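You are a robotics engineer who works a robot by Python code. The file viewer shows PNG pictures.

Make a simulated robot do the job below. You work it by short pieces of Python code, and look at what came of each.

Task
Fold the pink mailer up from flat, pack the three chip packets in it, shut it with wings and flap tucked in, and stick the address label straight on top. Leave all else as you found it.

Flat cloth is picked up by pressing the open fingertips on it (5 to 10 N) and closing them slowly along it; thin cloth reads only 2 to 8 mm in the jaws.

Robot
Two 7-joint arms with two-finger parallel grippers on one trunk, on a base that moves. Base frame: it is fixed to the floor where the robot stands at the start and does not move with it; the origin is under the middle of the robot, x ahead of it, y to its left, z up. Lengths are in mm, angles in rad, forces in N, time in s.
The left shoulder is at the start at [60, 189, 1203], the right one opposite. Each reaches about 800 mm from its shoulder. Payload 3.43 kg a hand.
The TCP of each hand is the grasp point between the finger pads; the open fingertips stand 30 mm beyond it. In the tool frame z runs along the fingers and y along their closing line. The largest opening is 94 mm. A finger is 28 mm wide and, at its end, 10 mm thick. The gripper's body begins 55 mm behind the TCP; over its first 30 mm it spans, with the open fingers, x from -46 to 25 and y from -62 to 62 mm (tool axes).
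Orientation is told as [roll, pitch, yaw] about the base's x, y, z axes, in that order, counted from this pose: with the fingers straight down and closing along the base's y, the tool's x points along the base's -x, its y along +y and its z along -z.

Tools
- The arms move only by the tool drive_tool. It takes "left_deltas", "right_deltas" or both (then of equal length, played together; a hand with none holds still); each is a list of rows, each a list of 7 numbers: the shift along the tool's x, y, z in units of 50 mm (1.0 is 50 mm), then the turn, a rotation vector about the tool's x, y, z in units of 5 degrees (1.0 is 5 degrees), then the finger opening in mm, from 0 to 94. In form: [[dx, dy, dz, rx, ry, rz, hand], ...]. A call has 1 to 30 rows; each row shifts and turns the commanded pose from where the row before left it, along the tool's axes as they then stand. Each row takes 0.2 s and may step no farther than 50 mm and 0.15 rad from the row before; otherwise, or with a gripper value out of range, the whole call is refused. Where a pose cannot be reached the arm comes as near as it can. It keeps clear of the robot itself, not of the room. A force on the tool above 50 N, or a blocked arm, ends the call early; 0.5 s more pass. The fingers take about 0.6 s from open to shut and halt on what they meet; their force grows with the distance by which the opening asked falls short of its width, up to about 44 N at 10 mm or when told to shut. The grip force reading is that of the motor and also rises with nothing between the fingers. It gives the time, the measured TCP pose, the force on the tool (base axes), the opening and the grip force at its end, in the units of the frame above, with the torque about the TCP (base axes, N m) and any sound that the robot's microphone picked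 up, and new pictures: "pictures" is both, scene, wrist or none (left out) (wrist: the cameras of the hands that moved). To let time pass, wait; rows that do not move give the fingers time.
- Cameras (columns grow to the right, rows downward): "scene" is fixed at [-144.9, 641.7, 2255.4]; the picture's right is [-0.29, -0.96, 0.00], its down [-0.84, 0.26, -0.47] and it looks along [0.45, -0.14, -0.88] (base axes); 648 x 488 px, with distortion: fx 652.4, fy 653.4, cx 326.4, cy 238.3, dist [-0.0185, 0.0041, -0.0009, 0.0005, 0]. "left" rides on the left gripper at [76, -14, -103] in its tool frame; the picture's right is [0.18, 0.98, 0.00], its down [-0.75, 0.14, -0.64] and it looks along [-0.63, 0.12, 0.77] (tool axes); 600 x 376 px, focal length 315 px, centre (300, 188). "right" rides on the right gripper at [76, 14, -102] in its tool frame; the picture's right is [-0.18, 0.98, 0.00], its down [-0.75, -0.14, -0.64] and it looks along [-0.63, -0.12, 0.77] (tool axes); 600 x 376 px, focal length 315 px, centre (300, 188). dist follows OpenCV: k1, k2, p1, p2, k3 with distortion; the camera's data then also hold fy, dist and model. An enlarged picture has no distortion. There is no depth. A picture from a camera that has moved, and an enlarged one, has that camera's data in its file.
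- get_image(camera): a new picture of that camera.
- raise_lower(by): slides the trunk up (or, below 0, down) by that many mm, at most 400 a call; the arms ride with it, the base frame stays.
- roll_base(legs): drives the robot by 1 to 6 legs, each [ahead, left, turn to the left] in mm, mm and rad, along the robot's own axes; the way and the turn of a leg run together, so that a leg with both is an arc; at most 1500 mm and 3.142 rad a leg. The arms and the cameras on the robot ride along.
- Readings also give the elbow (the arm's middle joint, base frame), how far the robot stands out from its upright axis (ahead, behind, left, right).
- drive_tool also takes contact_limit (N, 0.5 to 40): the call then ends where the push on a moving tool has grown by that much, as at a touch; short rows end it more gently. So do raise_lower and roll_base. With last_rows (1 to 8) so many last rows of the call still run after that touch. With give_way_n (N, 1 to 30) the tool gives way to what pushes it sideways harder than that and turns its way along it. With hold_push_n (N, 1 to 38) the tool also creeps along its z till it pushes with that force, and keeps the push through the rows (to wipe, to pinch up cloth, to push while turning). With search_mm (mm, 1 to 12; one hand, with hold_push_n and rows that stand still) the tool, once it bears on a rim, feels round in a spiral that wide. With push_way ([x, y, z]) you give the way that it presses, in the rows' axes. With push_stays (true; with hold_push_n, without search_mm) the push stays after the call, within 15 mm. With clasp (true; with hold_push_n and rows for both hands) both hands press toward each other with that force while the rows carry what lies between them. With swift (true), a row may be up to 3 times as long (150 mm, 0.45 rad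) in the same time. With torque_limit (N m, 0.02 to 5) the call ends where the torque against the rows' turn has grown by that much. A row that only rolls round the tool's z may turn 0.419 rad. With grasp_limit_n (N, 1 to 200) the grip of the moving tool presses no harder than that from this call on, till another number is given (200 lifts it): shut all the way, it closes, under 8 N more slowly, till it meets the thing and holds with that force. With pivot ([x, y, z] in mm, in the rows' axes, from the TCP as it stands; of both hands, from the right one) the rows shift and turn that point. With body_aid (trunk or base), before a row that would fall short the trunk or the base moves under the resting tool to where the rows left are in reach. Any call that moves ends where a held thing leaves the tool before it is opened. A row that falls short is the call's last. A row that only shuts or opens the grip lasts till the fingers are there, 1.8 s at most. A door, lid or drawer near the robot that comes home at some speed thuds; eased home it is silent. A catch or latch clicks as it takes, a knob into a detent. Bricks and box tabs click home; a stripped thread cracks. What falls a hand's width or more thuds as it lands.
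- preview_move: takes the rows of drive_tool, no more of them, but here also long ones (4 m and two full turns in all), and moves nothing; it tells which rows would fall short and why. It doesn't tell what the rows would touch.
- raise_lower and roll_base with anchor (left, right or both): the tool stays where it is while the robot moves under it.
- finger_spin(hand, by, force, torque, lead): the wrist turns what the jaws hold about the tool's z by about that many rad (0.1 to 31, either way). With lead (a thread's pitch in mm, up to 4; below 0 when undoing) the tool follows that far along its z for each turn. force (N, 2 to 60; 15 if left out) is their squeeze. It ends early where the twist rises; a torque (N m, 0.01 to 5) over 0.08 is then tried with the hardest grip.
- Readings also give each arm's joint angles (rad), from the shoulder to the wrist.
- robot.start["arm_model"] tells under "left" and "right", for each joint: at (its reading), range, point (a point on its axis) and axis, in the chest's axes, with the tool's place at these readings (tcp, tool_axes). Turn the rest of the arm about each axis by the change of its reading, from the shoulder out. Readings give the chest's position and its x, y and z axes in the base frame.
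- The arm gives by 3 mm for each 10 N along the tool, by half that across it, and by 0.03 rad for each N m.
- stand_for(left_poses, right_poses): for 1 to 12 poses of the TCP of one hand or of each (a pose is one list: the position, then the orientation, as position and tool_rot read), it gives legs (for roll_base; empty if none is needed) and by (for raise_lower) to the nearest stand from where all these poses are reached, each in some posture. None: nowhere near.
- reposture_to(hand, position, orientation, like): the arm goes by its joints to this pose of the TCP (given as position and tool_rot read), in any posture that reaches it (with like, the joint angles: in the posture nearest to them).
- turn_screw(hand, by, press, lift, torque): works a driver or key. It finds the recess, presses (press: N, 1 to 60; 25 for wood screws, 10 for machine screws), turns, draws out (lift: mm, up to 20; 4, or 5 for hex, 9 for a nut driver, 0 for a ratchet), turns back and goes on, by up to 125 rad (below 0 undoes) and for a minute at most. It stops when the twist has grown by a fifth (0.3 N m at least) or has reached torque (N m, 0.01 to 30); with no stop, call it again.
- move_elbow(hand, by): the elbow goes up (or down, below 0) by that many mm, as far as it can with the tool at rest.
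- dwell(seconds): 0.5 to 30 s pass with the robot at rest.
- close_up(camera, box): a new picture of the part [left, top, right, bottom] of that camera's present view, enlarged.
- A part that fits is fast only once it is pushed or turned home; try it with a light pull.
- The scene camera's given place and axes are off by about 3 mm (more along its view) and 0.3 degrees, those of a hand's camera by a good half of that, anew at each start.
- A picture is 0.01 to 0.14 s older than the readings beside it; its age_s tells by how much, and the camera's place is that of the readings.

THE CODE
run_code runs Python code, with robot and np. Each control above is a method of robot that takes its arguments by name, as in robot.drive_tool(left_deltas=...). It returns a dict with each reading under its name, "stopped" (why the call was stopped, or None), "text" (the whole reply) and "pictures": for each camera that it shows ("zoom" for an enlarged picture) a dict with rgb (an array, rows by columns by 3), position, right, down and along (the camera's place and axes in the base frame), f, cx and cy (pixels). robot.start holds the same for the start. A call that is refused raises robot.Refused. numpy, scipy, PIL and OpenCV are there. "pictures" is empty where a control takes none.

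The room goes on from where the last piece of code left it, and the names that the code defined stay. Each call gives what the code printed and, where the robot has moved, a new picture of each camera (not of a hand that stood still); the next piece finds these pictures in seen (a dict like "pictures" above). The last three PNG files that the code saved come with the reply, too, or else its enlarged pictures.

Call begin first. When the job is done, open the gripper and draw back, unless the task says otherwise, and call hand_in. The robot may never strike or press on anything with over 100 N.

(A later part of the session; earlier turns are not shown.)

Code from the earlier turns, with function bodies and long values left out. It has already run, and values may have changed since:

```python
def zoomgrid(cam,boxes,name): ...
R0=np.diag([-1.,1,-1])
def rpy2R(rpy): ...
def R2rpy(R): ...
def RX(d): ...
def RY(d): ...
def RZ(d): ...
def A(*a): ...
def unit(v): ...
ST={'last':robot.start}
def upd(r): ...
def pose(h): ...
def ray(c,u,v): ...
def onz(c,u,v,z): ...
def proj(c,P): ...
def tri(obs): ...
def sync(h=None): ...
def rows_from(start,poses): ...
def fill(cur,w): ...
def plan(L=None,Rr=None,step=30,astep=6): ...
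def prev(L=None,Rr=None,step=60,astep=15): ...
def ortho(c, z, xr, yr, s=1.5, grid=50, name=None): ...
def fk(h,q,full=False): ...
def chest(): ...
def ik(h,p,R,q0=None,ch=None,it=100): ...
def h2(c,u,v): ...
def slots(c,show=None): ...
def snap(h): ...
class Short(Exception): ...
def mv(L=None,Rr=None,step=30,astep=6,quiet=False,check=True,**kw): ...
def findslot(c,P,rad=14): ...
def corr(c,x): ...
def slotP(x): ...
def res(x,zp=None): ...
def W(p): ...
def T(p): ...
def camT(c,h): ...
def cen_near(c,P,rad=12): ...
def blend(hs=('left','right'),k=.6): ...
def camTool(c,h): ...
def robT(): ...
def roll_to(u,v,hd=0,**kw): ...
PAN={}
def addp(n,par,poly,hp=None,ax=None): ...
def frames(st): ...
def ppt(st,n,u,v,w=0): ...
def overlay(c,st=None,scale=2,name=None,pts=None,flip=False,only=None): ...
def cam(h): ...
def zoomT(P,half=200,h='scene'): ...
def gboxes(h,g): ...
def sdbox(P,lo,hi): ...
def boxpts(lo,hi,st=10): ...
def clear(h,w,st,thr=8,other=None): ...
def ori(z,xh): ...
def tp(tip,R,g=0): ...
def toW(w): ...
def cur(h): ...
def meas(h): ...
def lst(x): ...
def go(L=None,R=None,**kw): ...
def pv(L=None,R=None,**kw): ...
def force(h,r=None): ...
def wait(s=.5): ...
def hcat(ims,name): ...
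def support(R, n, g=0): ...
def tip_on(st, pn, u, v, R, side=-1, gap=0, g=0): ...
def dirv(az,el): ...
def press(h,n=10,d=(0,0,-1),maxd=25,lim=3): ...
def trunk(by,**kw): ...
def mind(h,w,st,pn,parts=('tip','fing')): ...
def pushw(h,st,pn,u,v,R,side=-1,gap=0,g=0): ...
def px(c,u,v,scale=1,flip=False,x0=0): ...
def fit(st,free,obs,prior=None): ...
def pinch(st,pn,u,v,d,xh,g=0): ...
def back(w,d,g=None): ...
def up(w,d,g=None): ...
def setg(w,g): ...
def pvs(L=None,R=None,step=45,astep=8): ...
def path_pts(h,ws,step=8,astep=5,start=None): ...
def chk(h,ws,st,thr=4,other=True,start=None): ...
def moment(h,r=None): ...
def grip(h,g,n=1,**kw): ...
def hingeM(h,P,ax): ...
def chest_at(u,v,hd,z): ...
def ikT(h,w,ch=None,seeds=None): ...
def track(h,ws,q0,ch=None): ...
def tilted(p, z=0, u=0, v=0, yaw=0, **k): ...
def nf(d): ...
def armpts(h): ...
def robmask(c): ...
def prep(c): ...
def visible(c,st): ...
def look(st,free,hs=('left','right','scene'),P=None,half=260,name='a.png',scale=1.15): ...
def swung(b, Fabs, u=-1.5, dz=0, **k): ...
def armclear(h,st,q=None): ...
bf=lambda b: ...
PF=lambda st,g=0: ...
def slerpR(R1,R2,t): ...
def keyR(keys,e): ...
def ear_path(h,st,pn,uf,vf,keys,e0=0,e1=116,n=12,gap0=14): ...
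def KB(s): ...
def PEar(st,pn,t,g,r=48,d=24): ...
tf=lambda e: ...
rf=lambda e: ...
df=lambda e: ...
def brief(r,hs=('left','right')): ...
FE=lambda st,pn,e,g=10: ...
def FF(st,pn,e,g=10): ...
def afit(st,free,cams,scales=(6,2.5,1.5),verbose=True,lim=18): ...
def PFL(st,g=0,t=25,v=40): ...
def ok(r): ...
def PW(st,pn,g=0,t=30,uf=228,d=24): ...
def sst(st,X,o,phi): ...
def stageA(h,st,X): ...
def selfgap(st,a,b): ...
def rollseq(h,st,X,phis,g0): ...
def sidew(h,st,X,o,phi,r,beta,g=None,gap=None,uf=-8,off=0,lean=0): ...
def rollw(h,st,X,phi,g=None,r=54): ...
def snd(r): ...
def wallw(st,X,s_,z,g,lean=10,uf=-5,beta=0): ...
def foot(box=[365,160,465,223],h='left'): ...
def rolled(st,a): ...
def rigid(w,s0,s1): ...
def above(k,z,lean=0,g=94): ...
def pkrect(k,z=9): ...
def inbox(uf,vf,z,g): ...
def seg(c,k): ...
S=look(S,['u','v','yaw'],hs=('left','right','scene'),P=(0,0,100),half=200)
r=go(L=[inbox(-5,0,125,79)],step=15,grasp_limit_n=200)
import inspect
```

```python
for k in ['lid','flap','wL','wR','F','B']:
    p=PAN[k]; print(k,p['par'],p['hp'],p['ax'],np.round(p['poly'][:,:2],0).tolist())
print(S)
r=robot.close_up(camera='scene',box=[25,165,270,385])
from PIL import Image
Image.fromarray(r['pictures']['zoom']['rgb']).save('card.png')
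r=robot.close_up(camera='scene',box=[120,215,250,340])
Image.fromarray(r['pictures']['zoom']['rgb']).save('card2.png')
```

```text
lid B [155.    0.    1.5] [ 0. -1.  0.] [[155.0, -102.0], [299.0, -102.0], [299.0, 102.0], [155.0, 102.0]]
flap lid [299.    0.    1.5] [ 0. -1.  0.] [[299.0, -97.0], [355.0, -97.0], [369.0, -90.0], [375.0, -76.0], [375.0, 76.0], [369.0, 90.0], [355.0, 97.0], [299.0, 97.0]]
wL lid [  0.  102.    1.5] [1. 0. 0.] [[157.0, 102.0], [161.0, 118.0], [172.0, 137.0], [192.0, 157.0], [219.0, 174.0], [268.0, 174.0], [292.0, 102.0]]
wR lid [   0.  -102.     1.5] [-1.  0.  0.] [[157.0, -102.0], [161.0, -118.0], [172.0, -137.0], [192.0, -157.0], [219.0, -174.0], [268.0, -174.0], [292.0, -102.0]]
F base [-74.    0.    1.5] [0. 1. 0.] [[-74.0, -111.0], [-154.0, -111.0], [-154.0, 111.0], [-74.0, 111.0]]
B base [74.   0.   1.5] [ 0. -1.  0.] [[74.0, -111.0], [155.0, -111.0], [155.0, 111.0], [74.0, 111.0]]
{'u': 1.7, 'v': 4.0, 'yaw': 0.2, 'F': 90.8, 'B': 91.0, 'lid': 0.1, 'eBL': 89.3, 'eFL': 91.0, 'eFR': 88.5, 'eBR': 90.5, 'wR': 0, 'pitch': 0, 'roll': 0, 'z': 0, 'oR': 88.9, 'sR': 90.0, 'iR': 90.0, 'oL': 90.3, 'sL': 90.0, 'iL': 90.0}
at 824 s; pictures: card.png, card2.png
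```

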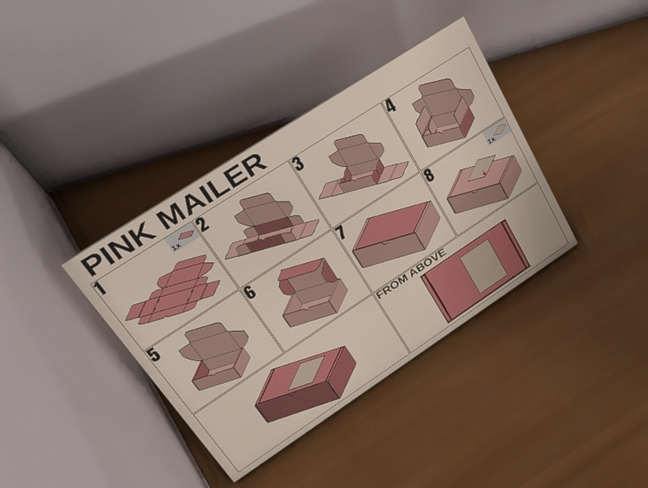

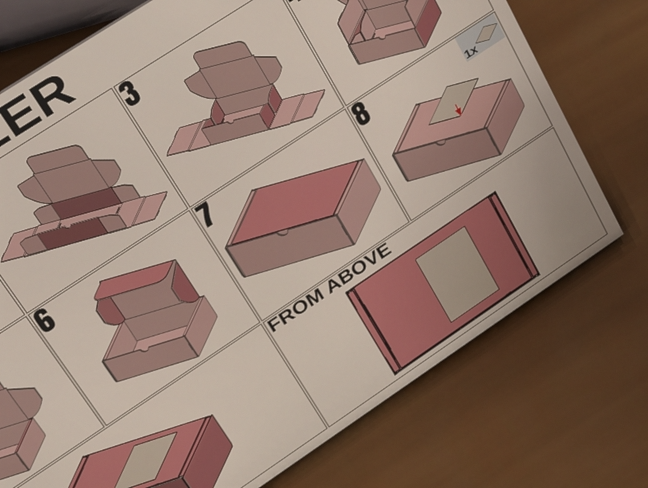

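```python
def wpose(st,pn,flat_tip,dflat,xflat,g,off=0):
    p0=ppt(st,pn,flat_tip[0],flat_tip[1],off)
    eu=ppt(st,pn,flat_tip[0]+1,flat_tip[1],off)-p0; ev=ppt(st,pn,flat_tip[0],flat_tip[1]+1,off)-p0
    z=eu*dflat[0]+ev*dflat[1]; x=eu*xflat[0]+ev*xflat[1]
    return tp(p0,ori(z/np.linalg.norm(z),x),g)
def WF(st,pn,g,t=65,rho=45,s=90):
    sg=1 if pn=='wL' else -1; a=np.radians(t)
    return wpose(st,pn,(155+s,sg*(102+rho)),(-np.sin(a),-sg*np.cos(a)),(-np.cos(a),sg*np.sin(a)),g)
S['wL']=0;S['flap']=0
print(cur('left'),cur('right'))
print(ppt(S,'lid',200,0,0),ppt(S,'lid',200,0,1.5))
w=wallw(S,'R',109.5,30,30,12,-10,0);print(w, clear('right',w,S))
S2=dict(S,u=55)
for t in (55,65,72):
  for a in (0,45,90,120):
    st=dict(S2,wL=a); w=WF(st,'wL',10,t)
    print(t,a,np.round(w[0]),clear('left',w,st), ikT('left',w))
```

```text
(array([ -3.3  ,   3.983, 155.   ]), array([[-1.   , -0.003,  0.   ],
       [-0.003,  1.   , -0.   ],
       [ 0.   , -0.   , -1.   ]]), 79) (array([-119.516, -187.16 ,  199.7  ]), array([[-1.   , -0.019,  0.   ],
       [-0.019,  1.   , -0.001],
       [ 0.   , -0.001, -1.   ]]), 60)
[ 73.422   4.25  127.479] [ 71.922   4.245 127.451]
(array([ -14.155, -105.556,   59.344]), array([[-0.978, -0.003,  0.208],
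       [-0.003,  1.   ,  0.001],
       [-0.208,  0.   , -0.978]]), 30) {'fing-:oR': 7.9, 'fing-:sR': 7.9}
code7:31: RuntimeWarning: divide by zero encountered in scalar divide
  q=np.clip(q+dq*min(1,.3/np.abs(dq).max()),lo,hi)
55 0 [125. 168. 197.] {'tip+:wL': 3.5, 'fing+:wL': 3.5, 'tip-:wL': 3.5, 'fing-:wL': 3.5} [array([ 0.145,  0.907,  0.223,  1.447, -2.29 , -0.86 ,  0.744]), array([ 0.145,  0.939,  0.156,  1.49 , -2.284, -0.855,  0.735]), array([ 0.145,  1.039, -0.049,  1.611, -2.274, -0.844,  0.719]), array([ 0.145,  0.664,  0.767,  1.028,  0.784,  0.94 , -2.289]), array([ 0.145,  0.828,  0.391,  1.332, -2.307, -0.878,  0.77 ]), array([ 0.145,  0.664,  0.769,  1.027,  0.784,  0.94 , -2.289]), array([ 0.145,  0.749,  0.564,  1.201,  0.814,  0.902, -2.338])]
55 45 [ 81. 150. 196.] {'tip+:wL': 3.5, 'fing+:wL': 3.5, 'tip-:wL': 3.5, 'fing-:wL': 3.5} [array([ 0.045,  0.495,  0.617,  1.812, -1.106, -0.5  ,  0.314]), array([ 0.045,  0.615,  0.408,  1.948, -1.034, -0.522,  0.231]), array([ 0.045,  0.583,  0.464,  1.912, -1.051, -0.516,  0.251]), array([ 0.045,  0.722,  0.216,  2.064, -0.988, -0.539,  0.179]), array([ 0.045, -0.087,  1.633,  1.005,  1.297,  0.461, -2.004]), array([ 0.045,  0.352,  0.864,  1.639, -1.228, -0.472,  0.452]), array([ 0.045,  0.397,  0.787,  1.695, -1.184, -0.48 ,  0.403]), array([ 0.044,  0.077,  1.333,  1.273,  1.568,  0.442, -2.305])]
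55 90 [ 63. 106. 196.] {'tip+:wL': 3.5, 'fing+:wL': 3.5, 'tip-:wL': 3.5, 'fing-:wL': 3.5} [array([-0.392,  0.377,  0.758,  1.85 ,  0.488, -0.487, -0.122]), array([-0.392,  0.503,  0.554,  1.984,  0.443, -0.537, -0.071]), array([-0.392,  0.495,  0.568,  1.975,  0.446, -0.534, -0.074]), array([-0.392,  0.072,  1.234,  1.508,  0.706, -0.345, -0.359]), array([-0.392,  0.149,  1.117,  1.595,  0.63 , -0.382, -0.278]), array([-0.392, -0.19 ,  1.638,  1.186, -1.937,  0.237,  2.263]), array([-0.392, -0.151,  1.577,  1.237,  1.096, -0.25 , -0.767])]
55 120 [ 71.  75. 196.] {'tip+:wL': 3.5, 'fing+:wL': 3.5, 'tip-:wL': 3.5, 'fing-:wL': 3.5} [array([-0.601,  0.611,  0.485,  1.761,  1.519, -0.551, -0.48 ]), array([-0.601,  0.688,  0.342,  1.853,  1.477, -0.553, -0.43 ]), array([-0.601,  0.705,  0.311,  1.873,  1.469, -0.554, -0.42 ]), array([-0.601,  0.815,  0.104,  1.996,  1.427, -0.557, -0.371]), array([-0.601,  0.487,  0.714,  1.602,  1.608, -0.551, -0.584]), array([-0.601,  0.771,  0.187,  1.948,  1.442, -0.556, -0.388]), array([-0.601,  0.266,  1.125,  1.281, -1.326,  0.569,  2.313]), array([-0.601,  0.035,  1.617,  0.813, -1.049,  0.648,  1.976])]
65 0 [125. 164. 200.] {'tip+:wL': 3.5, 'fing+:wL': 3.5, 'tip-:wL': 3.5, 'fing-:wL': 3.5} [array([ 0.068,  0.894,  0.123,  1.55 , -2.442, -0.719,  0.923]), array([ 0.068,  0.9  ,  0.111,  1.558, -2.442, -0.718,  0.922]), array([ 0.068,  1.019, -0.128,  1.693, -2.431, -0.707,  0.907]), array([ 0.068,  0.972, -0.035,  1.644,  0.709,  0.709, -2.231]), array([ 0.068,  0.78 ,  0.361,  1.395, -2.465, -0.744,  0.954]), array([ 0.068,  0.464,  1.158,  0.676,  0.553,  0.938, -2.005]), array([ 0.068,  0.697,  0.541,  1.263,  0.653,  0.772, -2.156])]
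65 45 [ 84. 147. 199.] {'tip+:wL': 3.5, 'fing+:wL': 3.5, 'tip-:wL': 3.5, 'fing-:wL': 3.5} [array([-0.03 ,  0.615,  0.339,  1.906, -1.37 , -0.303,  0.647]), array([-0.03 ,  0.727,  0.132,  2.03 , -1.284, -0.31 ,  0.557]), array([-0.03 ,  0.654,  0.267,  1.95 , -1.335, -0.306,  0.61 ]), array([-0.03 ,  0.79 ,  0.012,  2.097, -1.253, -0.313,  0.524]), array([-0.031,  0.17 ,  1.141,  1.329,  1.099,  0.335, -1.788]), array([-0.03 ,  0.411,  0.708,  1.66 , -1.633, -0.298,  0.922]), array([-0.031, -0.078,  1.638,  0.87 ,  0.706,  0.468, -1.364]), array([-0.031,  0.226,  1.04 ,  1.412,  1.197,  0.32 , -1.892])]
65 90 [ 67. 106. 199.] {'tip+:wL': 3.5, 'fing+:wL': 3.5, 'tip-:wL': 3.5, 'fing-:wL': 3.5} [array([-0.351,  0.455,  0.573,  1.855,  0.711, -0.227, -0.387]), array([-0.351,  0.534,  0.435,  1.944,  0.634, -0.251, -0.307]), array([-0.351,  0.542,  0.42 ,  1.954,  0.627, -0.253, -0.3  ]), array([-0.352,  0.188,  1.026,  1.534,  1.319, -0.152, -1.004]), array([-0.351, -0.034,  1.404,  1.229, -0.934,  0.184,  1.237]), array([-0.351,  0.017,  1.316,  1.304, -1.119,  0.164,  1.424]), array([-0.351,  0.514,  0.47 ,  1.922,  0.651, -0.245, -0.325])]
65 120 [ 75.  77. 199.] {'body:flap': 1.5, 'tip+:wL': 3.5, 'fing+:wL': 3.5, 'tip-:wL': 3.5, 'fing-:wL': 3.5} [array([-0.517,  0.702,  0.241,  1.86 ,  1.784, -0.388, -0.814]), array([-0.517,  0.74 ,  0.169,  1.903,  1.763, -0.386, -0.791]), array([-0.517,  0.802,  0.05 ,  1.972,  1.735, -0.384, -0.761]), array([-0.517,  0.865, -0.073,  2.039,  1.716, -0.383, -0.741]), array([-0.517,  0.518,  0.587,  1.633,  1.93 , -0.406, -0.973]), array([-0.516,  0.198,  1.208,  1.141, -0.871,  0.505,  1.79 ]), array([-0.516,  0.352,  0.901,  1.4  , -1.041,  0.443,  1.982]), array([-0.516,  0.062,  1.519,  0.833, -0.717,  0.598,  1.61 ])]
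72 0 [125. 161. 201.] {'tip+:wL': 3.5, 'fing+:wL': 3.5, 'tip-:wL': 3.5, 'fing-:wL': 3.5} [array([ 0.009,  0.91 ,  0.034,  1.618, -2.595, -0.641,  1.1  ]), array([ 0.009,  0.895,  0.063,  1.6  , -2.597, -0.643,  1.102]), array([ 0.009,  1.025, -0.197,  1.742, -2.589, -0.633,  1.092]), array([ 0.009,  1.067, -0.28 ,  1.784,  0.553,  0.633, -2.05 ]), array([ 0.009,  0.765,  0.331,  1.43 , -2.619, -0.671,  1.129]), array([ 0.009,  0.501,  0.941,  0.93 ,  0.444,  0.808, -1.906]), array([ 0.009,  0.677,  0.518,  1.295,  0.502,  0.702, -1.985])]
72 45 [ 86. 144. 200.] {'tip+:wL': 3.5, 'fing+:wL': 3.5, 'tip-:wL': 3.5, 'fing-:wL': 3.5} [array([-0.08 ,  0.839, -0.097,  2.078, -1.86 , -0.212,  1.178]), array([-0.08 ,  0.9  , -0.216,  2.139, -1.851, -0.212,  1.168]), array([-0.08 ,  0.827, -0.073,  2.066, -1.864, -0.213,  1.182]), array([-0.08 ,  0.9  , -0.217,  2.14 , -1.849, -0.212,  1.167]), array([-0.081,  0.828, -0.076,  2.068,  1.28 ,  0.212, -1.961]), array([-0.08 ,  0.545,  0.462,  1.747, -2.124, -0.24 ,  1.449]), array([-0.08 ,  0.176,  1.158,  1.22 ,  0.57 ,  0.384, -1.224]), array([-0.081,  0.367,  0.792,  1.515,  0.786,  0.289, -1.453])]
72 90 [ 71. 106. 200.] {'tip+:wL': 3.5, 'fing+:wL': 3.5, 'tip-:wL': 3.5, 'fing-:wL': 3.5} [array([-0.326,  0.763,  0.007,  2.099,  1.148, -0.111, -0.844]), array([-0.326,  0.771, -0.008,  2.108,  1.141, -0.111, -0.837]), array([-0.326,  0.833, -0.128,  2.171,  1.099, -0.114, -0.794]), array([-0.326,  0.473,  0.544,  1.772,  1.908, -0.107, -1.607]), array([-0.326,  0.53 ,  0.441,  1.84 , -1.443,  0.102,  1.744]), array([-0.326,  0.29 ,  0.872,  1.54 , -0.697,  0.158,  0.993]), array([-0.326,  0.194,  1.045,  1.405, -0.518,  0.206,  0.811])]
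72 120 [ 78.  79. 200.] {'body:flap': -5.0, 'body2:flap': 3.4, 'tip+:wL': 3.5, 'fing+:wL': 3.5, 'tip-:wL': 3.5, 'fing-:wL': 3.5} [array([-0.458,  0.824, -0.013,  1.95 ,  2.159, -0.321, -1.235]), array([-0.458,  0.826, -0.018,  1.952,  2.158, -0.32 , -1.234]), array([-0.458,  0.914, -0.189,  2.042,  2.144, -0.317, -1.219]), array([-0.458,  0.925, -0.21 ,  2.053,  2.144, -0.317, -1.219]), array([-0.458,  0.59 ,  0.438,  1.676,  2.288, -0.355, -1.371]), array([-0.457,  0.778,  0.076,  1.9  , -0.967,  0.324,  1.89 ]), array([-0.457,  0.438,  0.731,  1.468, -0.734,  0.402,  1.641]), array([-0.457,  0.256,  1.098,  1.168, -0.586,  0.493,  1.478])]
at 824 s; pictures: none, as the robot has not moved
```

```python
import warnings; warnings.filterwarnings('ignore')
Lw=[tp((-25,60,170),R0,40), tp((-10,200,230),ori(dirv(-40,62),(-0.7,0.7,0)),30)]
Rw=[tp((-80,-120,150),wallw(S,'R',109.5,30,30,12,-10,0)[1],36), back(wallw(S,'R',109.5,30,36,12,-10,0),80)]
print(dirv(-40,62))
print(pvs(L=Lw)); print(pvs(R=Rw))
print(chk('left',Lw,S)); print(chk('right',Rw,S))
```

```text
[ 0.36  -0.302 -0.883]
ok
ok
{}
{'body:OTHER_body2': (-2.8, 15), 'body:OTHER_body': (-12.9, 17), 'body2:OTHER_body2': (-0.5, 18), 'body:OTHER_fbase-': (-4.4, 17), 'body2:OTHER_body': (-7.5, 18), 'body:OTHER_fing-': (-1.2, 18), 'body2:OTHER_wrist': (15.3, 17), 'wrist:OTHER_body2': (12.5, 18)}
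at 824 s; pictures: scene
```

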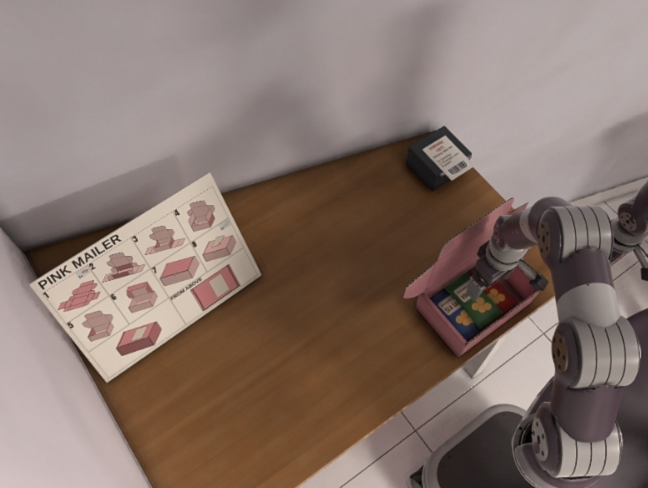

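```python
r=go(L=Lw,step=30); ok(r); blend(('left',))
print(chk('right',Rw,S))
r=go(R=Rw,step=25); ok(r); blend(('right',))
st=look(S,['u','v','yaw','lid'])
print(st)
```

```text
t=827.0 stop=None
  left: tip=[-10.9 198.7 228.8] err=[-0.9 -1.2 -1.2] 0.4deg F=[0.  0.4 0. ] w=29.5 q=[ 0.22 -0.33  1.21  1.82  1.25  0.41 -2.18]
{}
t=828.9 stop=None
  right: tip=[ -23.2 -104.   107.7] err=[ 1.4  1.5 -0.5] 0.2deg F=[-0.2 -0.3  0.1] w=36.2 q=[-0.21  0.36  0.87  1.88  0.24 -0.18 -0.03]
{'u': 2.6, 'v': 4.5, 'yaw': 0.2, 'lid': -0.1} inl 0.79 1336
{'u': 2.6, 'v': 4.5, 'yaw': 0.2, 'F': 90.8, 'B': 91.0, 'lid': -0.1, 'eBL': 89.3, 'eFL': 91.0, 'eFR': 88.5, 'eBR': 90.5, 'wR': 0, 'pitch': 0, 'roll': 0, 'z': 0, 'oR': 88.9, 'sR': 90.0, 'iR': 90.0, 'oL': 90.3, 'sL': 90.0, 'iL': 90.0, 'wL': 0, 'flap': 0}
at 829 s; pictures: scene, right, left, a.png, scene_a.png
```

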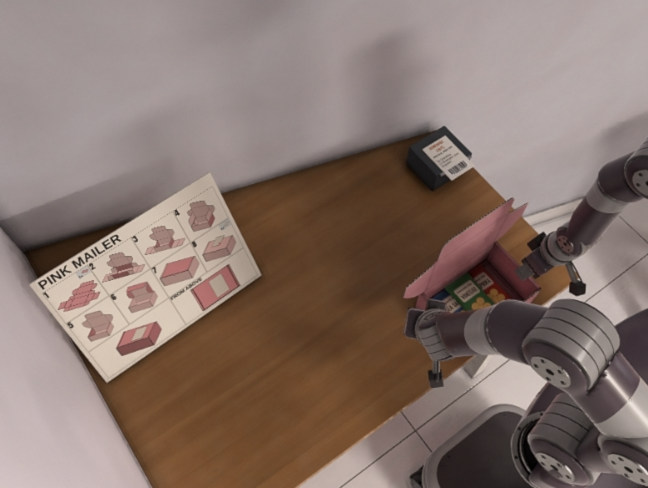

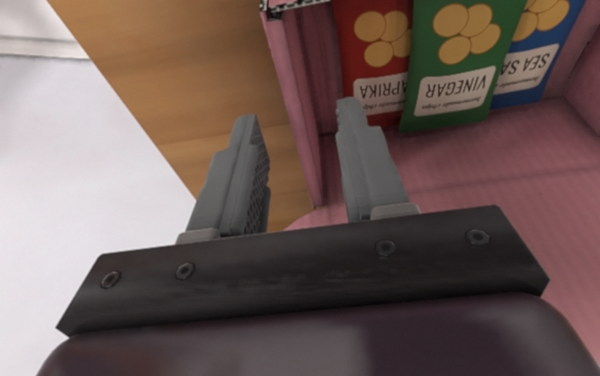

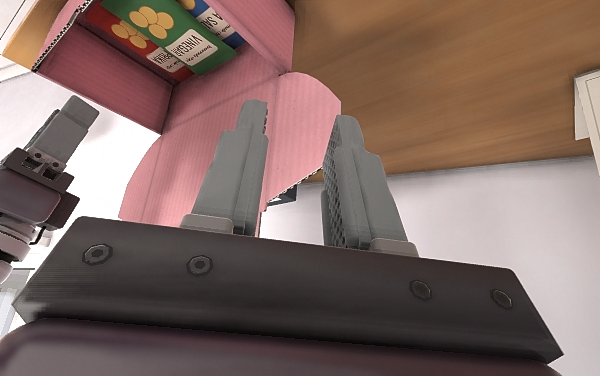

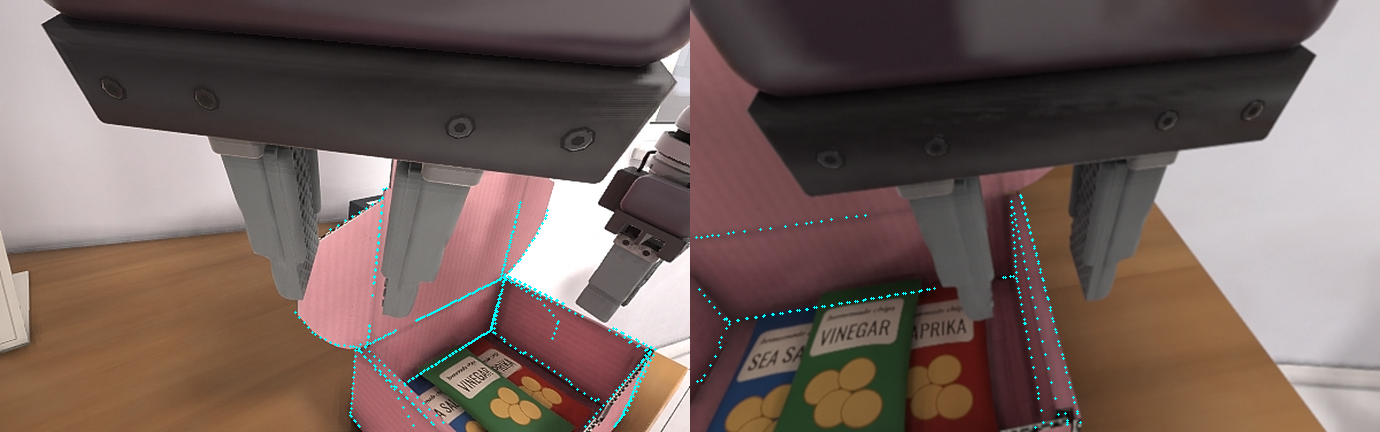

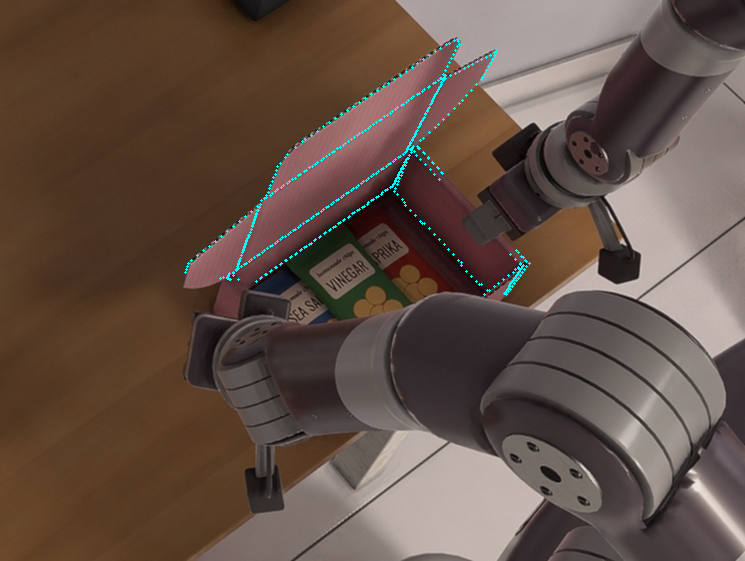

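```python
S=st
w=wallw(S,'R',109.5,32,28,12,-10,0)
r=go(R=[back(w,70,28),w],step=12,contact_limit=6); ok(r)
r=grip('right',0,1,grasp_limit_n=26); print(force('right'))
S2=dict(S,u=57.0)
w2=rigid(setg(w,0),S,S2)
r=go(R=[w2],step=6,contact_limit=8); ok(r)
S=look(S2,['u','v','yaw','lid'],hs=('left','scene'))
```

```text
t=832.5 stop=None
  right: tip=[  -8.7 -104.8   33.1] err=[-1.7  0.4  1.1] 0.4deg F=[-0.3  0.8 -0.4] w=28.2 q=[-0.2   0.63  0.93  1.63  0.19 -0.26  0.02]
t=833.6 stop=None
  right: tip=[  -8.5 -104.9   33.5] err=[-1.4  0.2  1.6] 0.2deg F=[ 0.1 -0.   0.1] w=13.1 q=[-0.2   0.62  0.93  1.63  0.18 -0.25  0.03]
[ 0.12  -0.019  0.12 ]
t=836.2 stop=None
  right: tip=[  47.1 -104.    32.7] err=[-0.2  1.1  0.8] 0.4deg F=[ 0.1 -0.9 -0.4] w=13.0 q=[-0.16  0.75  0.76  1.54  0.32 -0.12 -0.15]
{'u': 58.0, 'v': 6.3, 'yaw': 0.2, 'lid': -0.4} inl 0.84 1151
at 836 s; pictures: scene, right, a.png, scene_a.png
```

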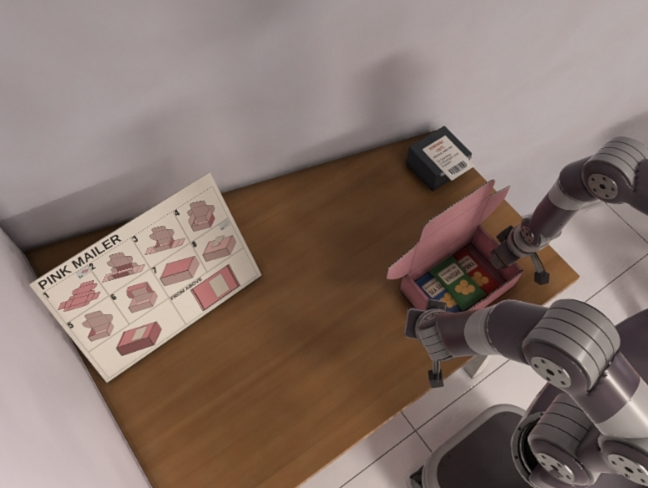

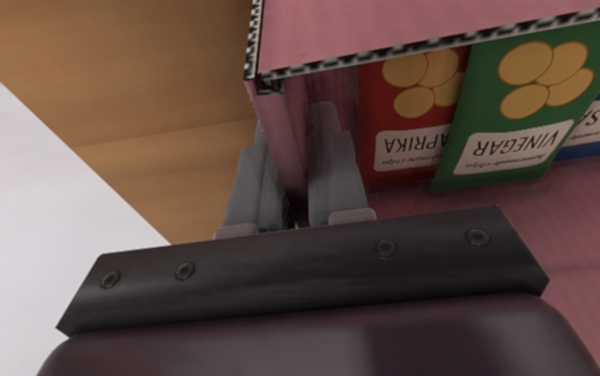

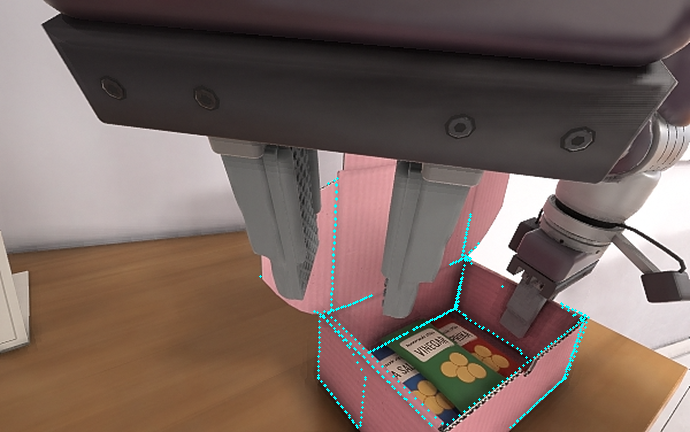

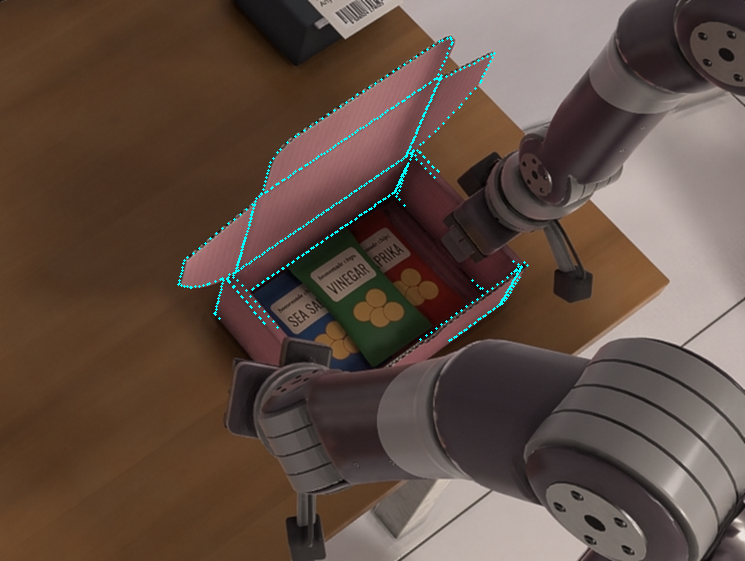

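```python
wA=WF(S,'wL',30,55)
Lw=[tp((-10,270,230),ori(dirv(0,80),(-1,0,0)),30), tp((40,290,200),ori(dirv(-10,50),(-1,0.2,0)),30)]
print(pvs(L=Lw),chk('left',Lw,S))
r=go(L=Lw,step=30,astep=6); ok(r)
Lw=[tp((90,270,240),ori(dirv(-50,52),(-0.6,0.8,0)),30), back(wA,75)]
print(pvs(L=Lw),chk('left',Lw,S))
```

```text
n=12 left hand would fall short: row 8 (row 8: the arm can't take that pose from this posture; short by 8.0 mm and 0.087 rad; another posture of the arm reaches the last pose; with body_aid the robot looks for a place from which the rows are in reach) {}
t=839.9 stop=None
  left: tip=[ 39.7 291.3 198.2] err=[-0.3  1.2 -1.8] 0.2deg F=[ 0.1 -0.1  0.4] w=29.5 q=[ 0.42 -0.27  1.32  1.73  2.12  0.44 -2.68]
n=11 left hand would fall short: row 11 (row 11: joint 6 at its end (1 is at the shoulder); short by 14.0 mm and 0.105 rad; another posture of the arm reaches the last pose; with body_aid the robot looks for a place from which the rows are in reach) {}
at 840 s; pictures: scene, left
```

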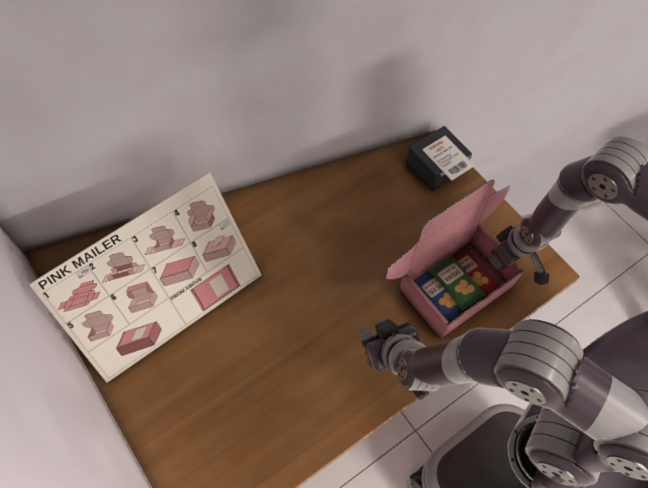

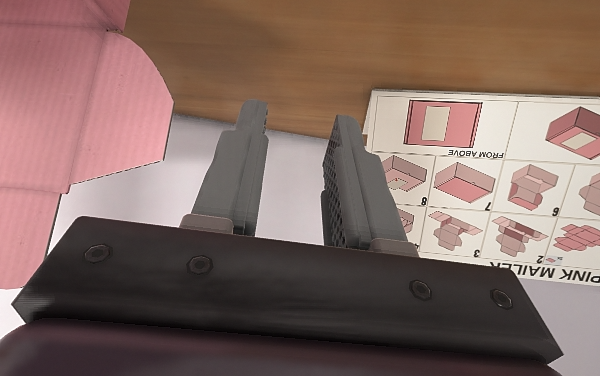

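```python
import types
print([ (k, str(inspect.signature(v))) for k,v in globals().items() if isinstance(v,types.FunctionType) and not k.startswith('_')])
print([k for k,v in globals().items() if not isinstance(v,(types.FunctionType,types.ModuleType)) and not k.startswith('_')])
am=robot.start['arm_model']['left']
print(am.keys() if isinstance(am,dict) else type(am))
try:
    print([j['range'] for j in am['joints']])
except Exception as e: print(am)
print({k:v for k,v in r.items() if k not in('text','pictures')})
```

```text
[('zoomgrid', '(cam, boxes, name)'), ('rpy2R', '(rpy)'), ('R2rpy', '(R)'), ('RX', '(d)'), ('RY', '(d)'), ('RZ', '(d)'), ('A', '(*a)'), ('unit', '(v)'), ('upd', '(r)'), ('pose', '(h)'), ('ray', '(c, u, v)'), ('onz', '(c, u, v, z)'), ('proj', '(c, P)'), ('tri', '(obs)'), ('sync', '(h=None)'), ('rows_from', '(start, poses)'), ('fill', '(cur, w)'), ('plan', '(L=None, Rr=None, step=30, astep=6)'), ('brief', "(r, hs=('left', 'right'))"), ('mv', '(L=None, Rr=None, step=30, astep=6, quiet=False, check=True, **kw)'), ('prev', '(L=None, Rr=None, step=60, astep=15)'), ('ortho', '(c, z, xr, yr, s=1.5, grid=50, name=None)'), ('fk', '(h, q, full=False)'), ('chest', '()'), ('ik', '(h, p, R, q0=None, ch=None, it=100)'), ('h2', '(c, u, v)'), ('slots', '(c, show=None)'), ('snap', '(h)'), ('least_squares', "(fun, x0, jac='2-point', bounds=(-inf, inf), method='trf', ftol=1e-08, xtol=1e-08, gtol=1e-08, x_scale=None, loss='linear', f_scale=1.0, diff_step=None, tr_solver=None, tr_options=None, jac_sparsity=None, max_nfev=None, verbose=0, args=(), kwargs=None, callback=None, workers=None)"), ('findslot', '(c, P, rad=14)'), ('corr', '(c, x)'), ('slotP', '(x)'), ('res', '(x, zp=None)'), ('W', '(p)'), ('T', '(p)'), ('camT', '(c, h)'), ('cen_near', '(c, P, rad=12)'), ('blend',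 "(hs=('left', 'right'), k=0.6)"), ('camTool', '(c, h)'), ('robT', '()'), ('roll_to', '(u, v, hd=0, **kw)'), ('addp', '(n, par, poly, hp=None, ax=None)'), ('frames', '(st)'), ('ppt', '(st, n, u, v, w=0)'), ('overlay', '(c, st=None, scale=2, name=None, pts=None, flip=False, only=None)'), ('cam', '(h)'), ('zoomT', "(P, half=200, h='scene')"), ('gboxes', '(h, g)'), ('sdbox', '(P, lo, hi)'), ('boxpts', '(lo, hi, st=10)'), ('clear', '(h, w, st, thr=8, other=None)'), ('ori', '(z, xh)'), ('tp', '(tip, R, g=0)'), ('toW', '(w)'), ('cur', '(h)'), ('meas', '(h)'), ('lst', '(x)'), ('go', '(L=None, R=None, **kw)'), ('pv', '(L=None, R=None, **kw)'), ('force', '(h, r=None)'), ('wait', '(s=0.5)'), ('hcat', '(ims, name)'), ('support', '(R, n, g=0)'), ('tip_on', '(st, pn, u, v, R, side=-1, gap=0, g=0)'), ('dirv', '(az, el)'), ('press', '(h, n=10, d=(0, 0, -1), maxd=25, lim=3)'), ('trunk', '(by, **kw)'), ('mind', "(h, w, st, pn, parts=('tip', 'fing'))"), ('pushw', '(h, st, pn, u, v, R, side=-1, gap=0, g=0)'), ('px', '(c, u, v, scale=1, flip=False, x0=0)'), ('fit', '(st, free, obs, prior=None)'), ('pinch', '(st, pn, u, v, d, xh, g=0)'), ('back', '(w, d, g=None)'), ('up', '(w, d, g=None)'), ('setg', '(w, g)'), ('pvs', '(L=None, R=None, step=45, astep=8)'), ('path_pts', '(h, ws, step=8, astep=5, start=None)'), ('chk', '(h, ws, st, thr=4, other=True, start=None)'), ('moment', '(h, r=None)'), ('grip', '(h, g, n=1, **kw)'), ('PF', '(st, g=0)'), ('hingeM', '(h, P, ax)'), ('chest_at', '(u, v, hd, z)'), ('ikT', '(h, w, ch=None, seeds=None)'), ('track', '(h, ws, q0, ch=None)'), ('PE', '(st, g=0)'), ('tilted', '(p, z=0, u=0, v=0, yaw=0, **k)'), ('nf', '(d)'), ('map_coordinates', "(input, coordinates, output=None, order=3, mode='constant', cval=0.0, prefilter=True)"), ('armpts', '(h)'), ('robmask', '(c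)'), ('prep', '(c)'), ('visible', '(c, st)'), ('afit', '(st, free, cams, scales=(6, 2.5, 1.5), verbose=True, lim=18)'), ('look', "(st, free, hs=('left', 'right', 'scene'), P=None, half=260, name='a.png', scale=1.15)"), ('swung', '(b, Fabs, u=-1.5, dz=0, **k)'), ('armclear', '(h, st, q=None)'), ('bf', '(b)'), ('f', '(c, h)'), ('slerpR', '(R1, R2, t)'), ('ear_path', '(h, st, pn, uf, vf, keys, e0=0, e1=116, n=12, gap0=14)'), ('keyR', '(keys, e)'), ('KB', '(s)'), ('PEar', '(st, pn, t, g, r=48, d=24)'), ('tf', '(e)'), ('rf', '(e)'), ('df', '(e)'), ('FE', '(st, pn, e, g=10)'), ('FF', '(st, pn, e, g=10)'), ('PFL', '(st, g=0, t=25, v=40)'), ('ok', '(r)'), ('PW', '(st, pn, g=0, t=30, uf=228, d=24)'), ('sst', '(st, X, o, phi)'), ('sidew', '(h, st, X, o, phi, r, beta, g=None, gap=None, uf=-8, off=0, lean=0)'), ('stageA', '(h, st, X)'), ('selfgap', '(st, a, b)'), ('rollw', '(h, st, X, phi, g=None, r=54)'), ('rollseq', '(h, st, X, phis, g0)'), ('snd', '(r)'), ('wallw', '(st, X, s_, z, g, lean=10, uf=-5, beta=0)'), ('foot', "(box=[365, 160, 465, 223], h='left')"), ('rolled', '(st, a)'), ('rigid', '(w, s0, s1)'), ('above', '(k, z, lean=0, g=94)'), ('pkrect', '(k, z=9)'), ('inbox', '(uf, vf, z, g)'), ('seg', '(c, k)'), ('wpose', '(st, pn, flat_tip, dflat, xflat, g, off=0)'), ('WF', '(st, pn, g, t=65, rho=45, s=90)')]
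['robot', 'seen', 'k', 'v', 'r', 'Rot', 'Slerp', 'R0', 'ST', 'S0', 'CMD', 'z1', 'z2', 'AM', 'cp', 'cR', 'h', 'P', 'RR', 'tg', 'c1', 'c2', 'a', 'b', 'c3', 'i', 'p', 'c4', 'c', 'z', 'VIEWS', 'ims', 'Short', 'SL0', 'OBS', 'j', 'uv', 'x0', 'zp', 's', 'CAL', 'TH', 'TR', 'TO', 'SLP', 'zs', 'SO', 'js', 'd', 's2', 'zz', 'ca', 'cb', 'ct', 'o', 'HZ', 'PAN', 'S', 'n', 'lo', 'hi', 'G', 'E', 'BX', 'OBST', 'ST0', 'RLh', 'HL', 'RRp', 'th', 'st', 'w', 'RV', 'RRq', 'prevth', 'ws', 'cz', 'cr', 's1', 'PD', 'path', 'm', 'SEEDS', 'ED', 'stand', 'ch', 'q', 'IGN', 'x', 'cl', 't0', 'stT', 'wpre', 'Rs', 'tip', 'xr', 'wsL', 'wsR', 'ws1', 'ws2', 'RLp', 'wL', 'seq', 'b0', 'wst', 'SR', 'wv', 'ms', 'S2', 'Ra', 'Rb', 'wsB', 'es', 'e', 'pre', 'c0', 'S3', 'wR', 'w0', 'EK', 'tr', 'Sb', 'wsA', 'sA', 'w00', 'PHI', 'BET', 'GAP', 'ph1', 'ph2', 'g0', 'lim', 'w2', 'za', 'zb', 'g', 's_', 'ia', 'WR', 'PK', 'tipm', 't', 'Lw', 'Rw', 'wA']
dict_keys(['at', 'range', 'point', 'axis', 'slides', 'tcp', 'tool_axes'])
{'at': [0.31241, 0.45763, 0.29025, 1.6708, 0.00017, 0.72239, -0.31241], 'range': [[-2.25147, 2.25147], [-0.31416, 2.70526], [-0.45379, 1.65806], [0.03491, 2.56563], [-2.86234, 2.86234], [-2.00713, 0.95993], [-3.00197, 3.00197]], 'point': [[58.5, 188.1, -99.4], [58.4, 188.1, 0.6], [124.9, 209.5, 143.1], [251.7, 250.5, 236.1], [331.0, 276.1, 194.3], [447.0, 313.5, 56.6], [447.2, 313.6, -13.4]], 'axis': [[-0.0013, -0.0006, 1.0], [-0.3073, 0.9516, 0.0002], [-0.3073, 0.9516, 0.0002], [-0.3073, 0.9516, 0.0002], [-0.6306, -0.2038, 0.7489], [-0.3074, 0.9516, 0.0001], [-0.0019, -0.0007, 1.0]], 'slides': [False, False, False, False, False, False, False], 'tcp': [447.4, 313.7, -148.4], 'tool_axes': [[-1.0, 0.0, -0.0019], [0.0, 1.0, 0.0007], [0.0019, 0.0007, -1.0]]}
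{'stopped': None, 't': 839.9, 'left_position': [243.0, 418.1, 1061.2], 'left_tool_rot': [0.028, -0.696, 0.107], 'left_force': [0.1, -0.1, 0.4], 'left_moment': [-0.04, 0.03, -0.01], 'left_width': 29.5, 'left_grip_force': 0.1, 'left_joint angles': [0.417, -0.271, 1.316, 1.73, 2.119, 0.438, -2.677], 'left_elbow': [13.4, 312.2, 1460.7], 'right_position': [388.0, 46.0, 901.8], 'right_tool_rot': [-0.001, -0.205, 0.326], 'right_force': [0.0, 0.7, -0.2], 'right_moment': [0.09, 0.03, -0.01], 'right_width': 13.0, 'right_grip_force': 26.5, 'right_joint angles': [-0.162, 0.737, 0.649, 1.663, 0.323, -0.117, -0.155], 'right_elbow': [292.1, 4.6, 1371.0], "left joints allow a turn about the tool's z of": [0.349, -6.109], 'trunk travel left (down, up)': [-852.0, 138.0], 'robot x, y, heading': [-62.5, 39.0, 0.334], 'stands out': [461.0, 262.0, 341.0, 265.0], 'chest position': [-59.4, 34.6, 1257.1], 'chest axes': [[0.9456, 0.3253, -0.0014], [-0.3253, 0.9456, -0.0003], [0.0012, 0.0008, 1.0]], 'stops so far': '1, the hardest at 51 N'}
at 840 s; pictures: none, as the robot has not moved
```

```python
def repost(h,w,like):
    p,R,g=toW(w)
    r=robot.reposture_to(hand=h,position=[float(x) for x in p],orientation=[float(x) for x in R2rpy(R)],like=[float(x) for x in like])
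    upd(r); sync(h); brief(r,(h,)) 
    return r
p,R,g=toW(cur('left')); print(p,R2rpy(R))
w=tp((40,350,220),ori(dirv(-10,50),(-1,0.2,0)),30)
r=go(L=[w]); ok(r)
sol=[q for q in ikT('left',w) if q[5]<0]; print(sol[:3])
print(ST.keys() if isinstance(ST,dict) else ST)
```

```text
[ 243.621  417.024 1062.981] [ 0.025 -0.698  0.106]
t=841.4 stop=None
  left: tip=[ 40.2 349.2 219.1] err=[ 0.2 -0.9 -0.9] 0.2deg F=[-0.1 -0.7 -0.1] w=29.5 q=[ 0.61 -0.1   1.11  1.74  1.84  0.5  -2.57]
[array([ 0.613,  0.216,  0.654,  2.04 , -1.056, -0.558,  0.286]), array([ 0.613,  0.345,  0.452,  2.166, -0.986, -0.585,  0.203]), array([ 0.613,  0.345,  0.452,  2.166, -0.986, -0.586,  0.203])]
dict_keys(['last', 'cs'])
at 841 s; pictures: scene, left
```

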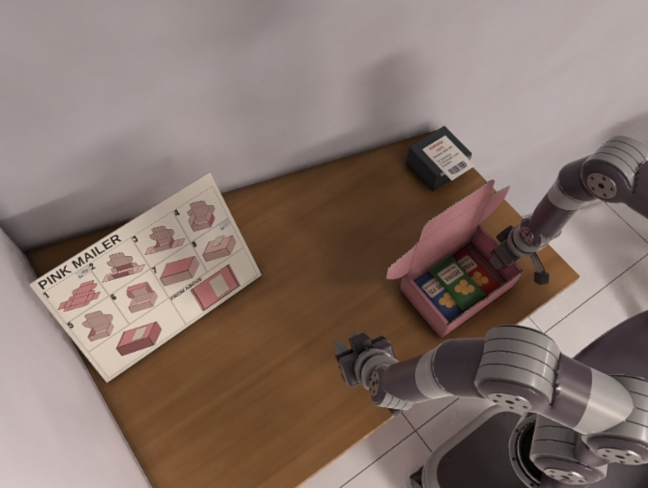

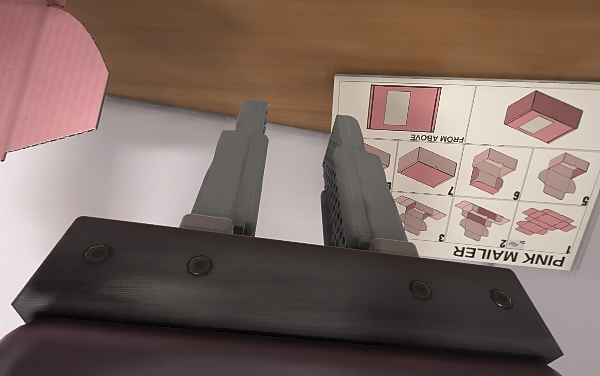

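```python
r=repost('left',w,sol[0])
Lw=[tp((90,270,240),ori(dirv(-50,52),(-0.6,0.8,0)),30), back(wA,75)]
sweep=[WF(dict(S,wL=a),'wL',9.5,55) for a in range(0,121,10)]
print(pvs(L=Lw+[wA]+sweep),chk('left',Lw+[wA],S))
for a in (60,90,120): print(a,clear('left',WF(dict(S,wL=a),'wL',9.5,55),dict(S,wL=a),thr=20,other=cur('right')))
```

```text
t=844.7 stop=None
  left: tip=[ 40.5 349.5 221.4] err=[0. 0. 0.] 0.0deg F=[-0.3  0.2  0.6] w=29.5 q=[ 0.61  0.2   0.71  2.01 -1.05 -0.56  0.28]
ok {}
60 {'tip+:wL': 3.2, 'fing+:wL': 3.3, 'tip-:wL': 3.2, 'fing-:wL': 3.2}
90 {'tip+:wL': 3.2, 'fing+:wL': 3.3, 'tip-:wL': 3.2, 'fing-:wL': 3.2}
120 {'body:flap': 16.3, 'tip+:wL': 3.3, 'fing+:wL': 3.3, 'tip-:wL': 3.2, 'fing-:wL': 3.2}
at 845 s; pictures: scene
```

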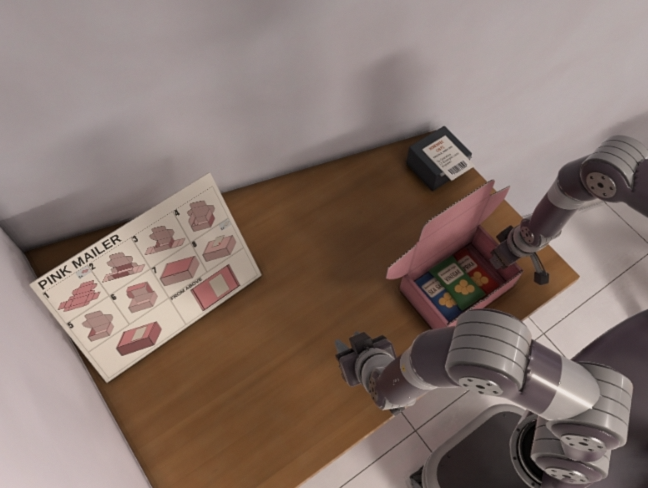

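```python
for a in (10,30,45,60,75,90): print(a, selfgap(dict(S,wL=a),'wL','sL'), selfgap(dict(S,wL=a),'wL','iL'), selfgap(dict(S,wL=a),'wL','oL'))
r=go(L=Lw+[back(wA,50)],step=25); ok(r); blend(('left',))
st=look(S,['u','v','yaw','lid','wL'],hs=('left','right','scene'))
```

```text
10 2.664310193557365 2.6643101935573927 4.766645516826493
30 2.6154965837719226 2.6154965837719533 4.534957432077834
45 3.0658619526666717 3.0658619526667006 5.265856085918272
60 3.4469657578292794 3.446965757829304 6.248923846164459
75 3.98428005766977 3.9842800576698014 8.753204160105588
90 4.622707407959241 4.622707407959263 11.19044676053983
t=848.1 stop=None
  left: tip=[128.2 181.4 210.8] err=[-0.4 -0.8 -2.6] 0.2deg F=[-0.9 -0.8  0.4] w=29.5 q=[ 0.2   0.83  0.17  1.48 -2.39 -0.96  0.82]
{'u': 59.4, 'v': 6.2, 'yaw': 0.2, 'lid': 0.1, 'wL': 1.0} inl 0.76 927
at 848 s; pictures: scene, left, a.png, scene_a.png
```

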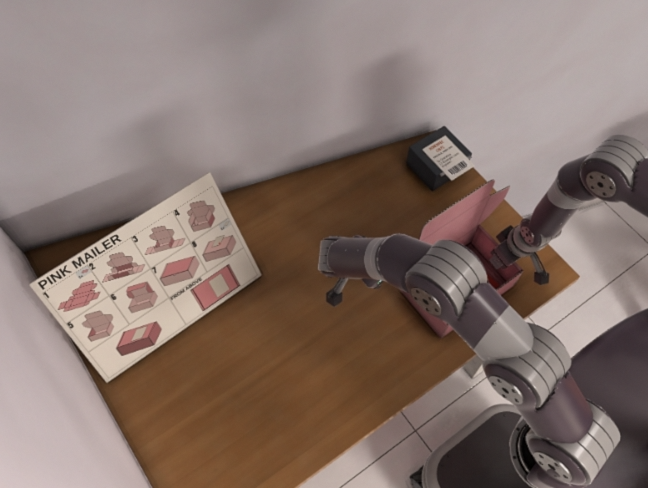

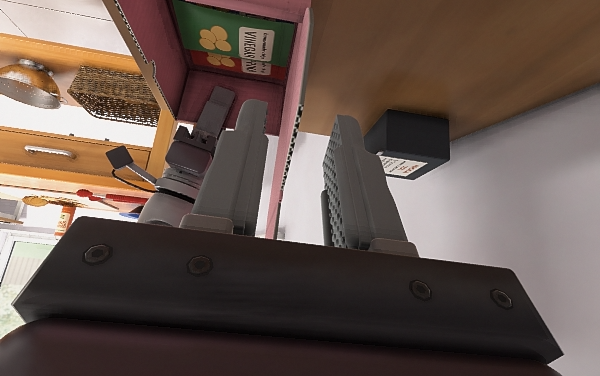

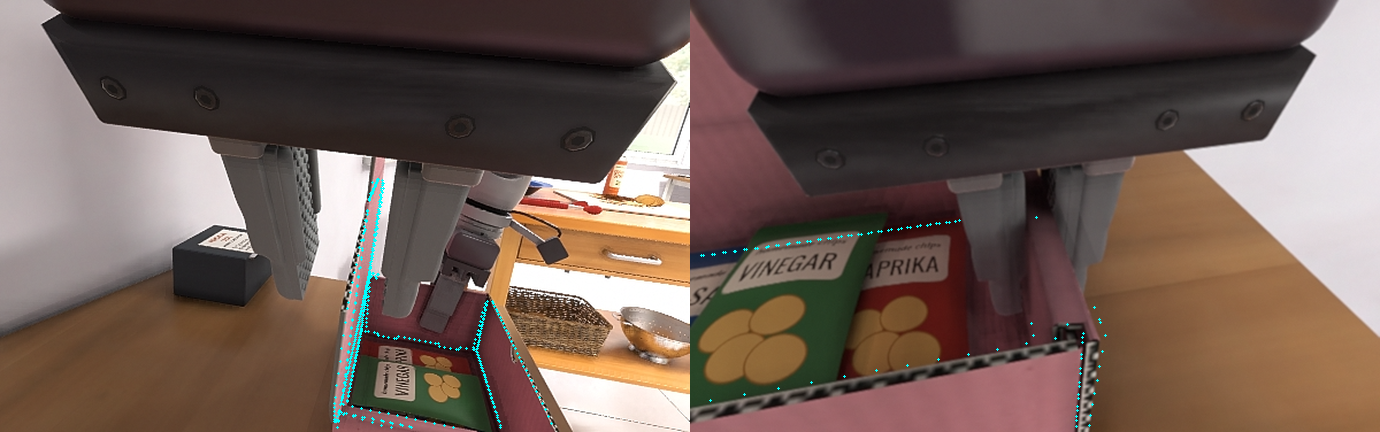

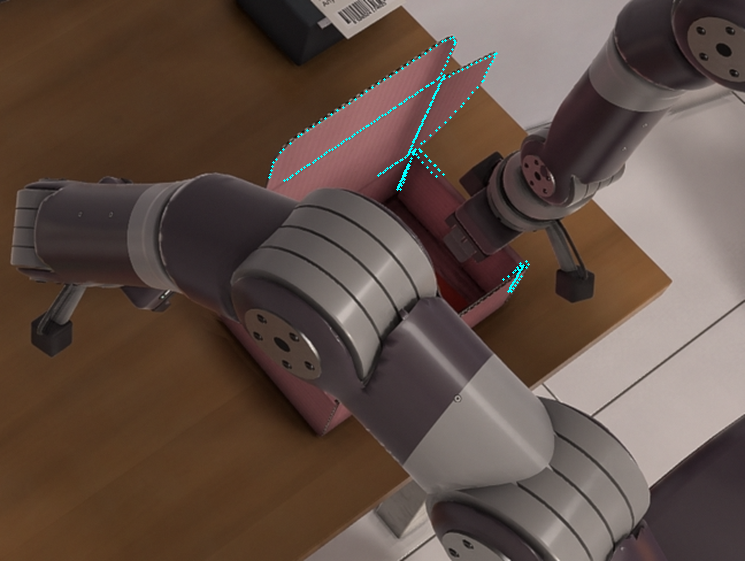

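```python
S=dict(st,wL=0,u=58.9)
r=go(L=[WF(S,'wL',30,55)],step=12,contact_limit=5); ok(r)
r=grip('left',9.5,1)
HP=ppt(S,'lid',245,102)
for seg_ in ([10,20,30],[40,50,60],[70,80,90]):
    r=go(L=[WF(dict(S,wL=a),'wL',9.5,55) for a in seg_],step=10,astep=4,contact_limit=10); ok(r)
    print(seg_[-1],force('left'),force('right'),hingeM('left',HP,A(0,0,1)),snd(r))
    assert np.linalg.norm(force('left'))<9
st=look(dict(S,wL=86),['lid','wL'])
```

```text
t=850.4 stop=None
  left: tip=[131.3 154.8 174.1] err=[2.  1.3 1.7] 0.4deg F=[-1.   0.1  0.5] w=29.5 q=[ 0.14  0.89  0.21  1.46 -2.3  -0.87  0.77]
t=851.0 stop=None
  left: tip=[131.1 155.  174.2] err=[1.7 1.5 1.8] 0.4deg F=[-0.  -0.   0.2] w=9.1 q=[ 0.14  0.89  0.21  1.46 -2.3  -0.87  0.77]
t=853.3 stop=None
  left: tip=[107.2 149.1 172.8] err=[0.4 1.7 0.8] 0.2deg F=[ 0.6  1.2 -0.5] w=9.6 q=[ 0.12  0.61  0.45  1.75 -1.64 -0.56  0.55]
30 [ 0.599  1.171 -0.5  ] [-1.642 -1.142  0.   ] -0.1399925347717545 []
t=855.7 stop=None
  left: tip=[ 90.4 131.1 172.9] err=[-0.1  0.2  1.1] 0.3deg F=[-0.   1.5  1. ] w=9.1 q=[-0.07  0.29  0.85  1.77 -0.63 -0.44  0.2 ]
60 [-0.034  1.486  1.   ] [-0.567 -1.392 -0.4  ] -0.14996303981619402 []
t=858.5 stop=None
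  left: tip=[ 86.1 109.1 171. ] err=[ 1.6  0.8 -0.6] 0.4deg F=[-0.2  0.4 -0.4] w=9.0 q=[-0.38  0.26  0.9   1.76  0.55 -0.43 -0.21]
90 [-0.19   0.379 -0.4  ] [-0.599 -0.855 -0.7  ] -0.05304944465474583 []
{'lid': 1.0, 'wL': 90.5} inl 0.79 713
at 859 s; pictures: scene, left, a.png, scene_a.png
```

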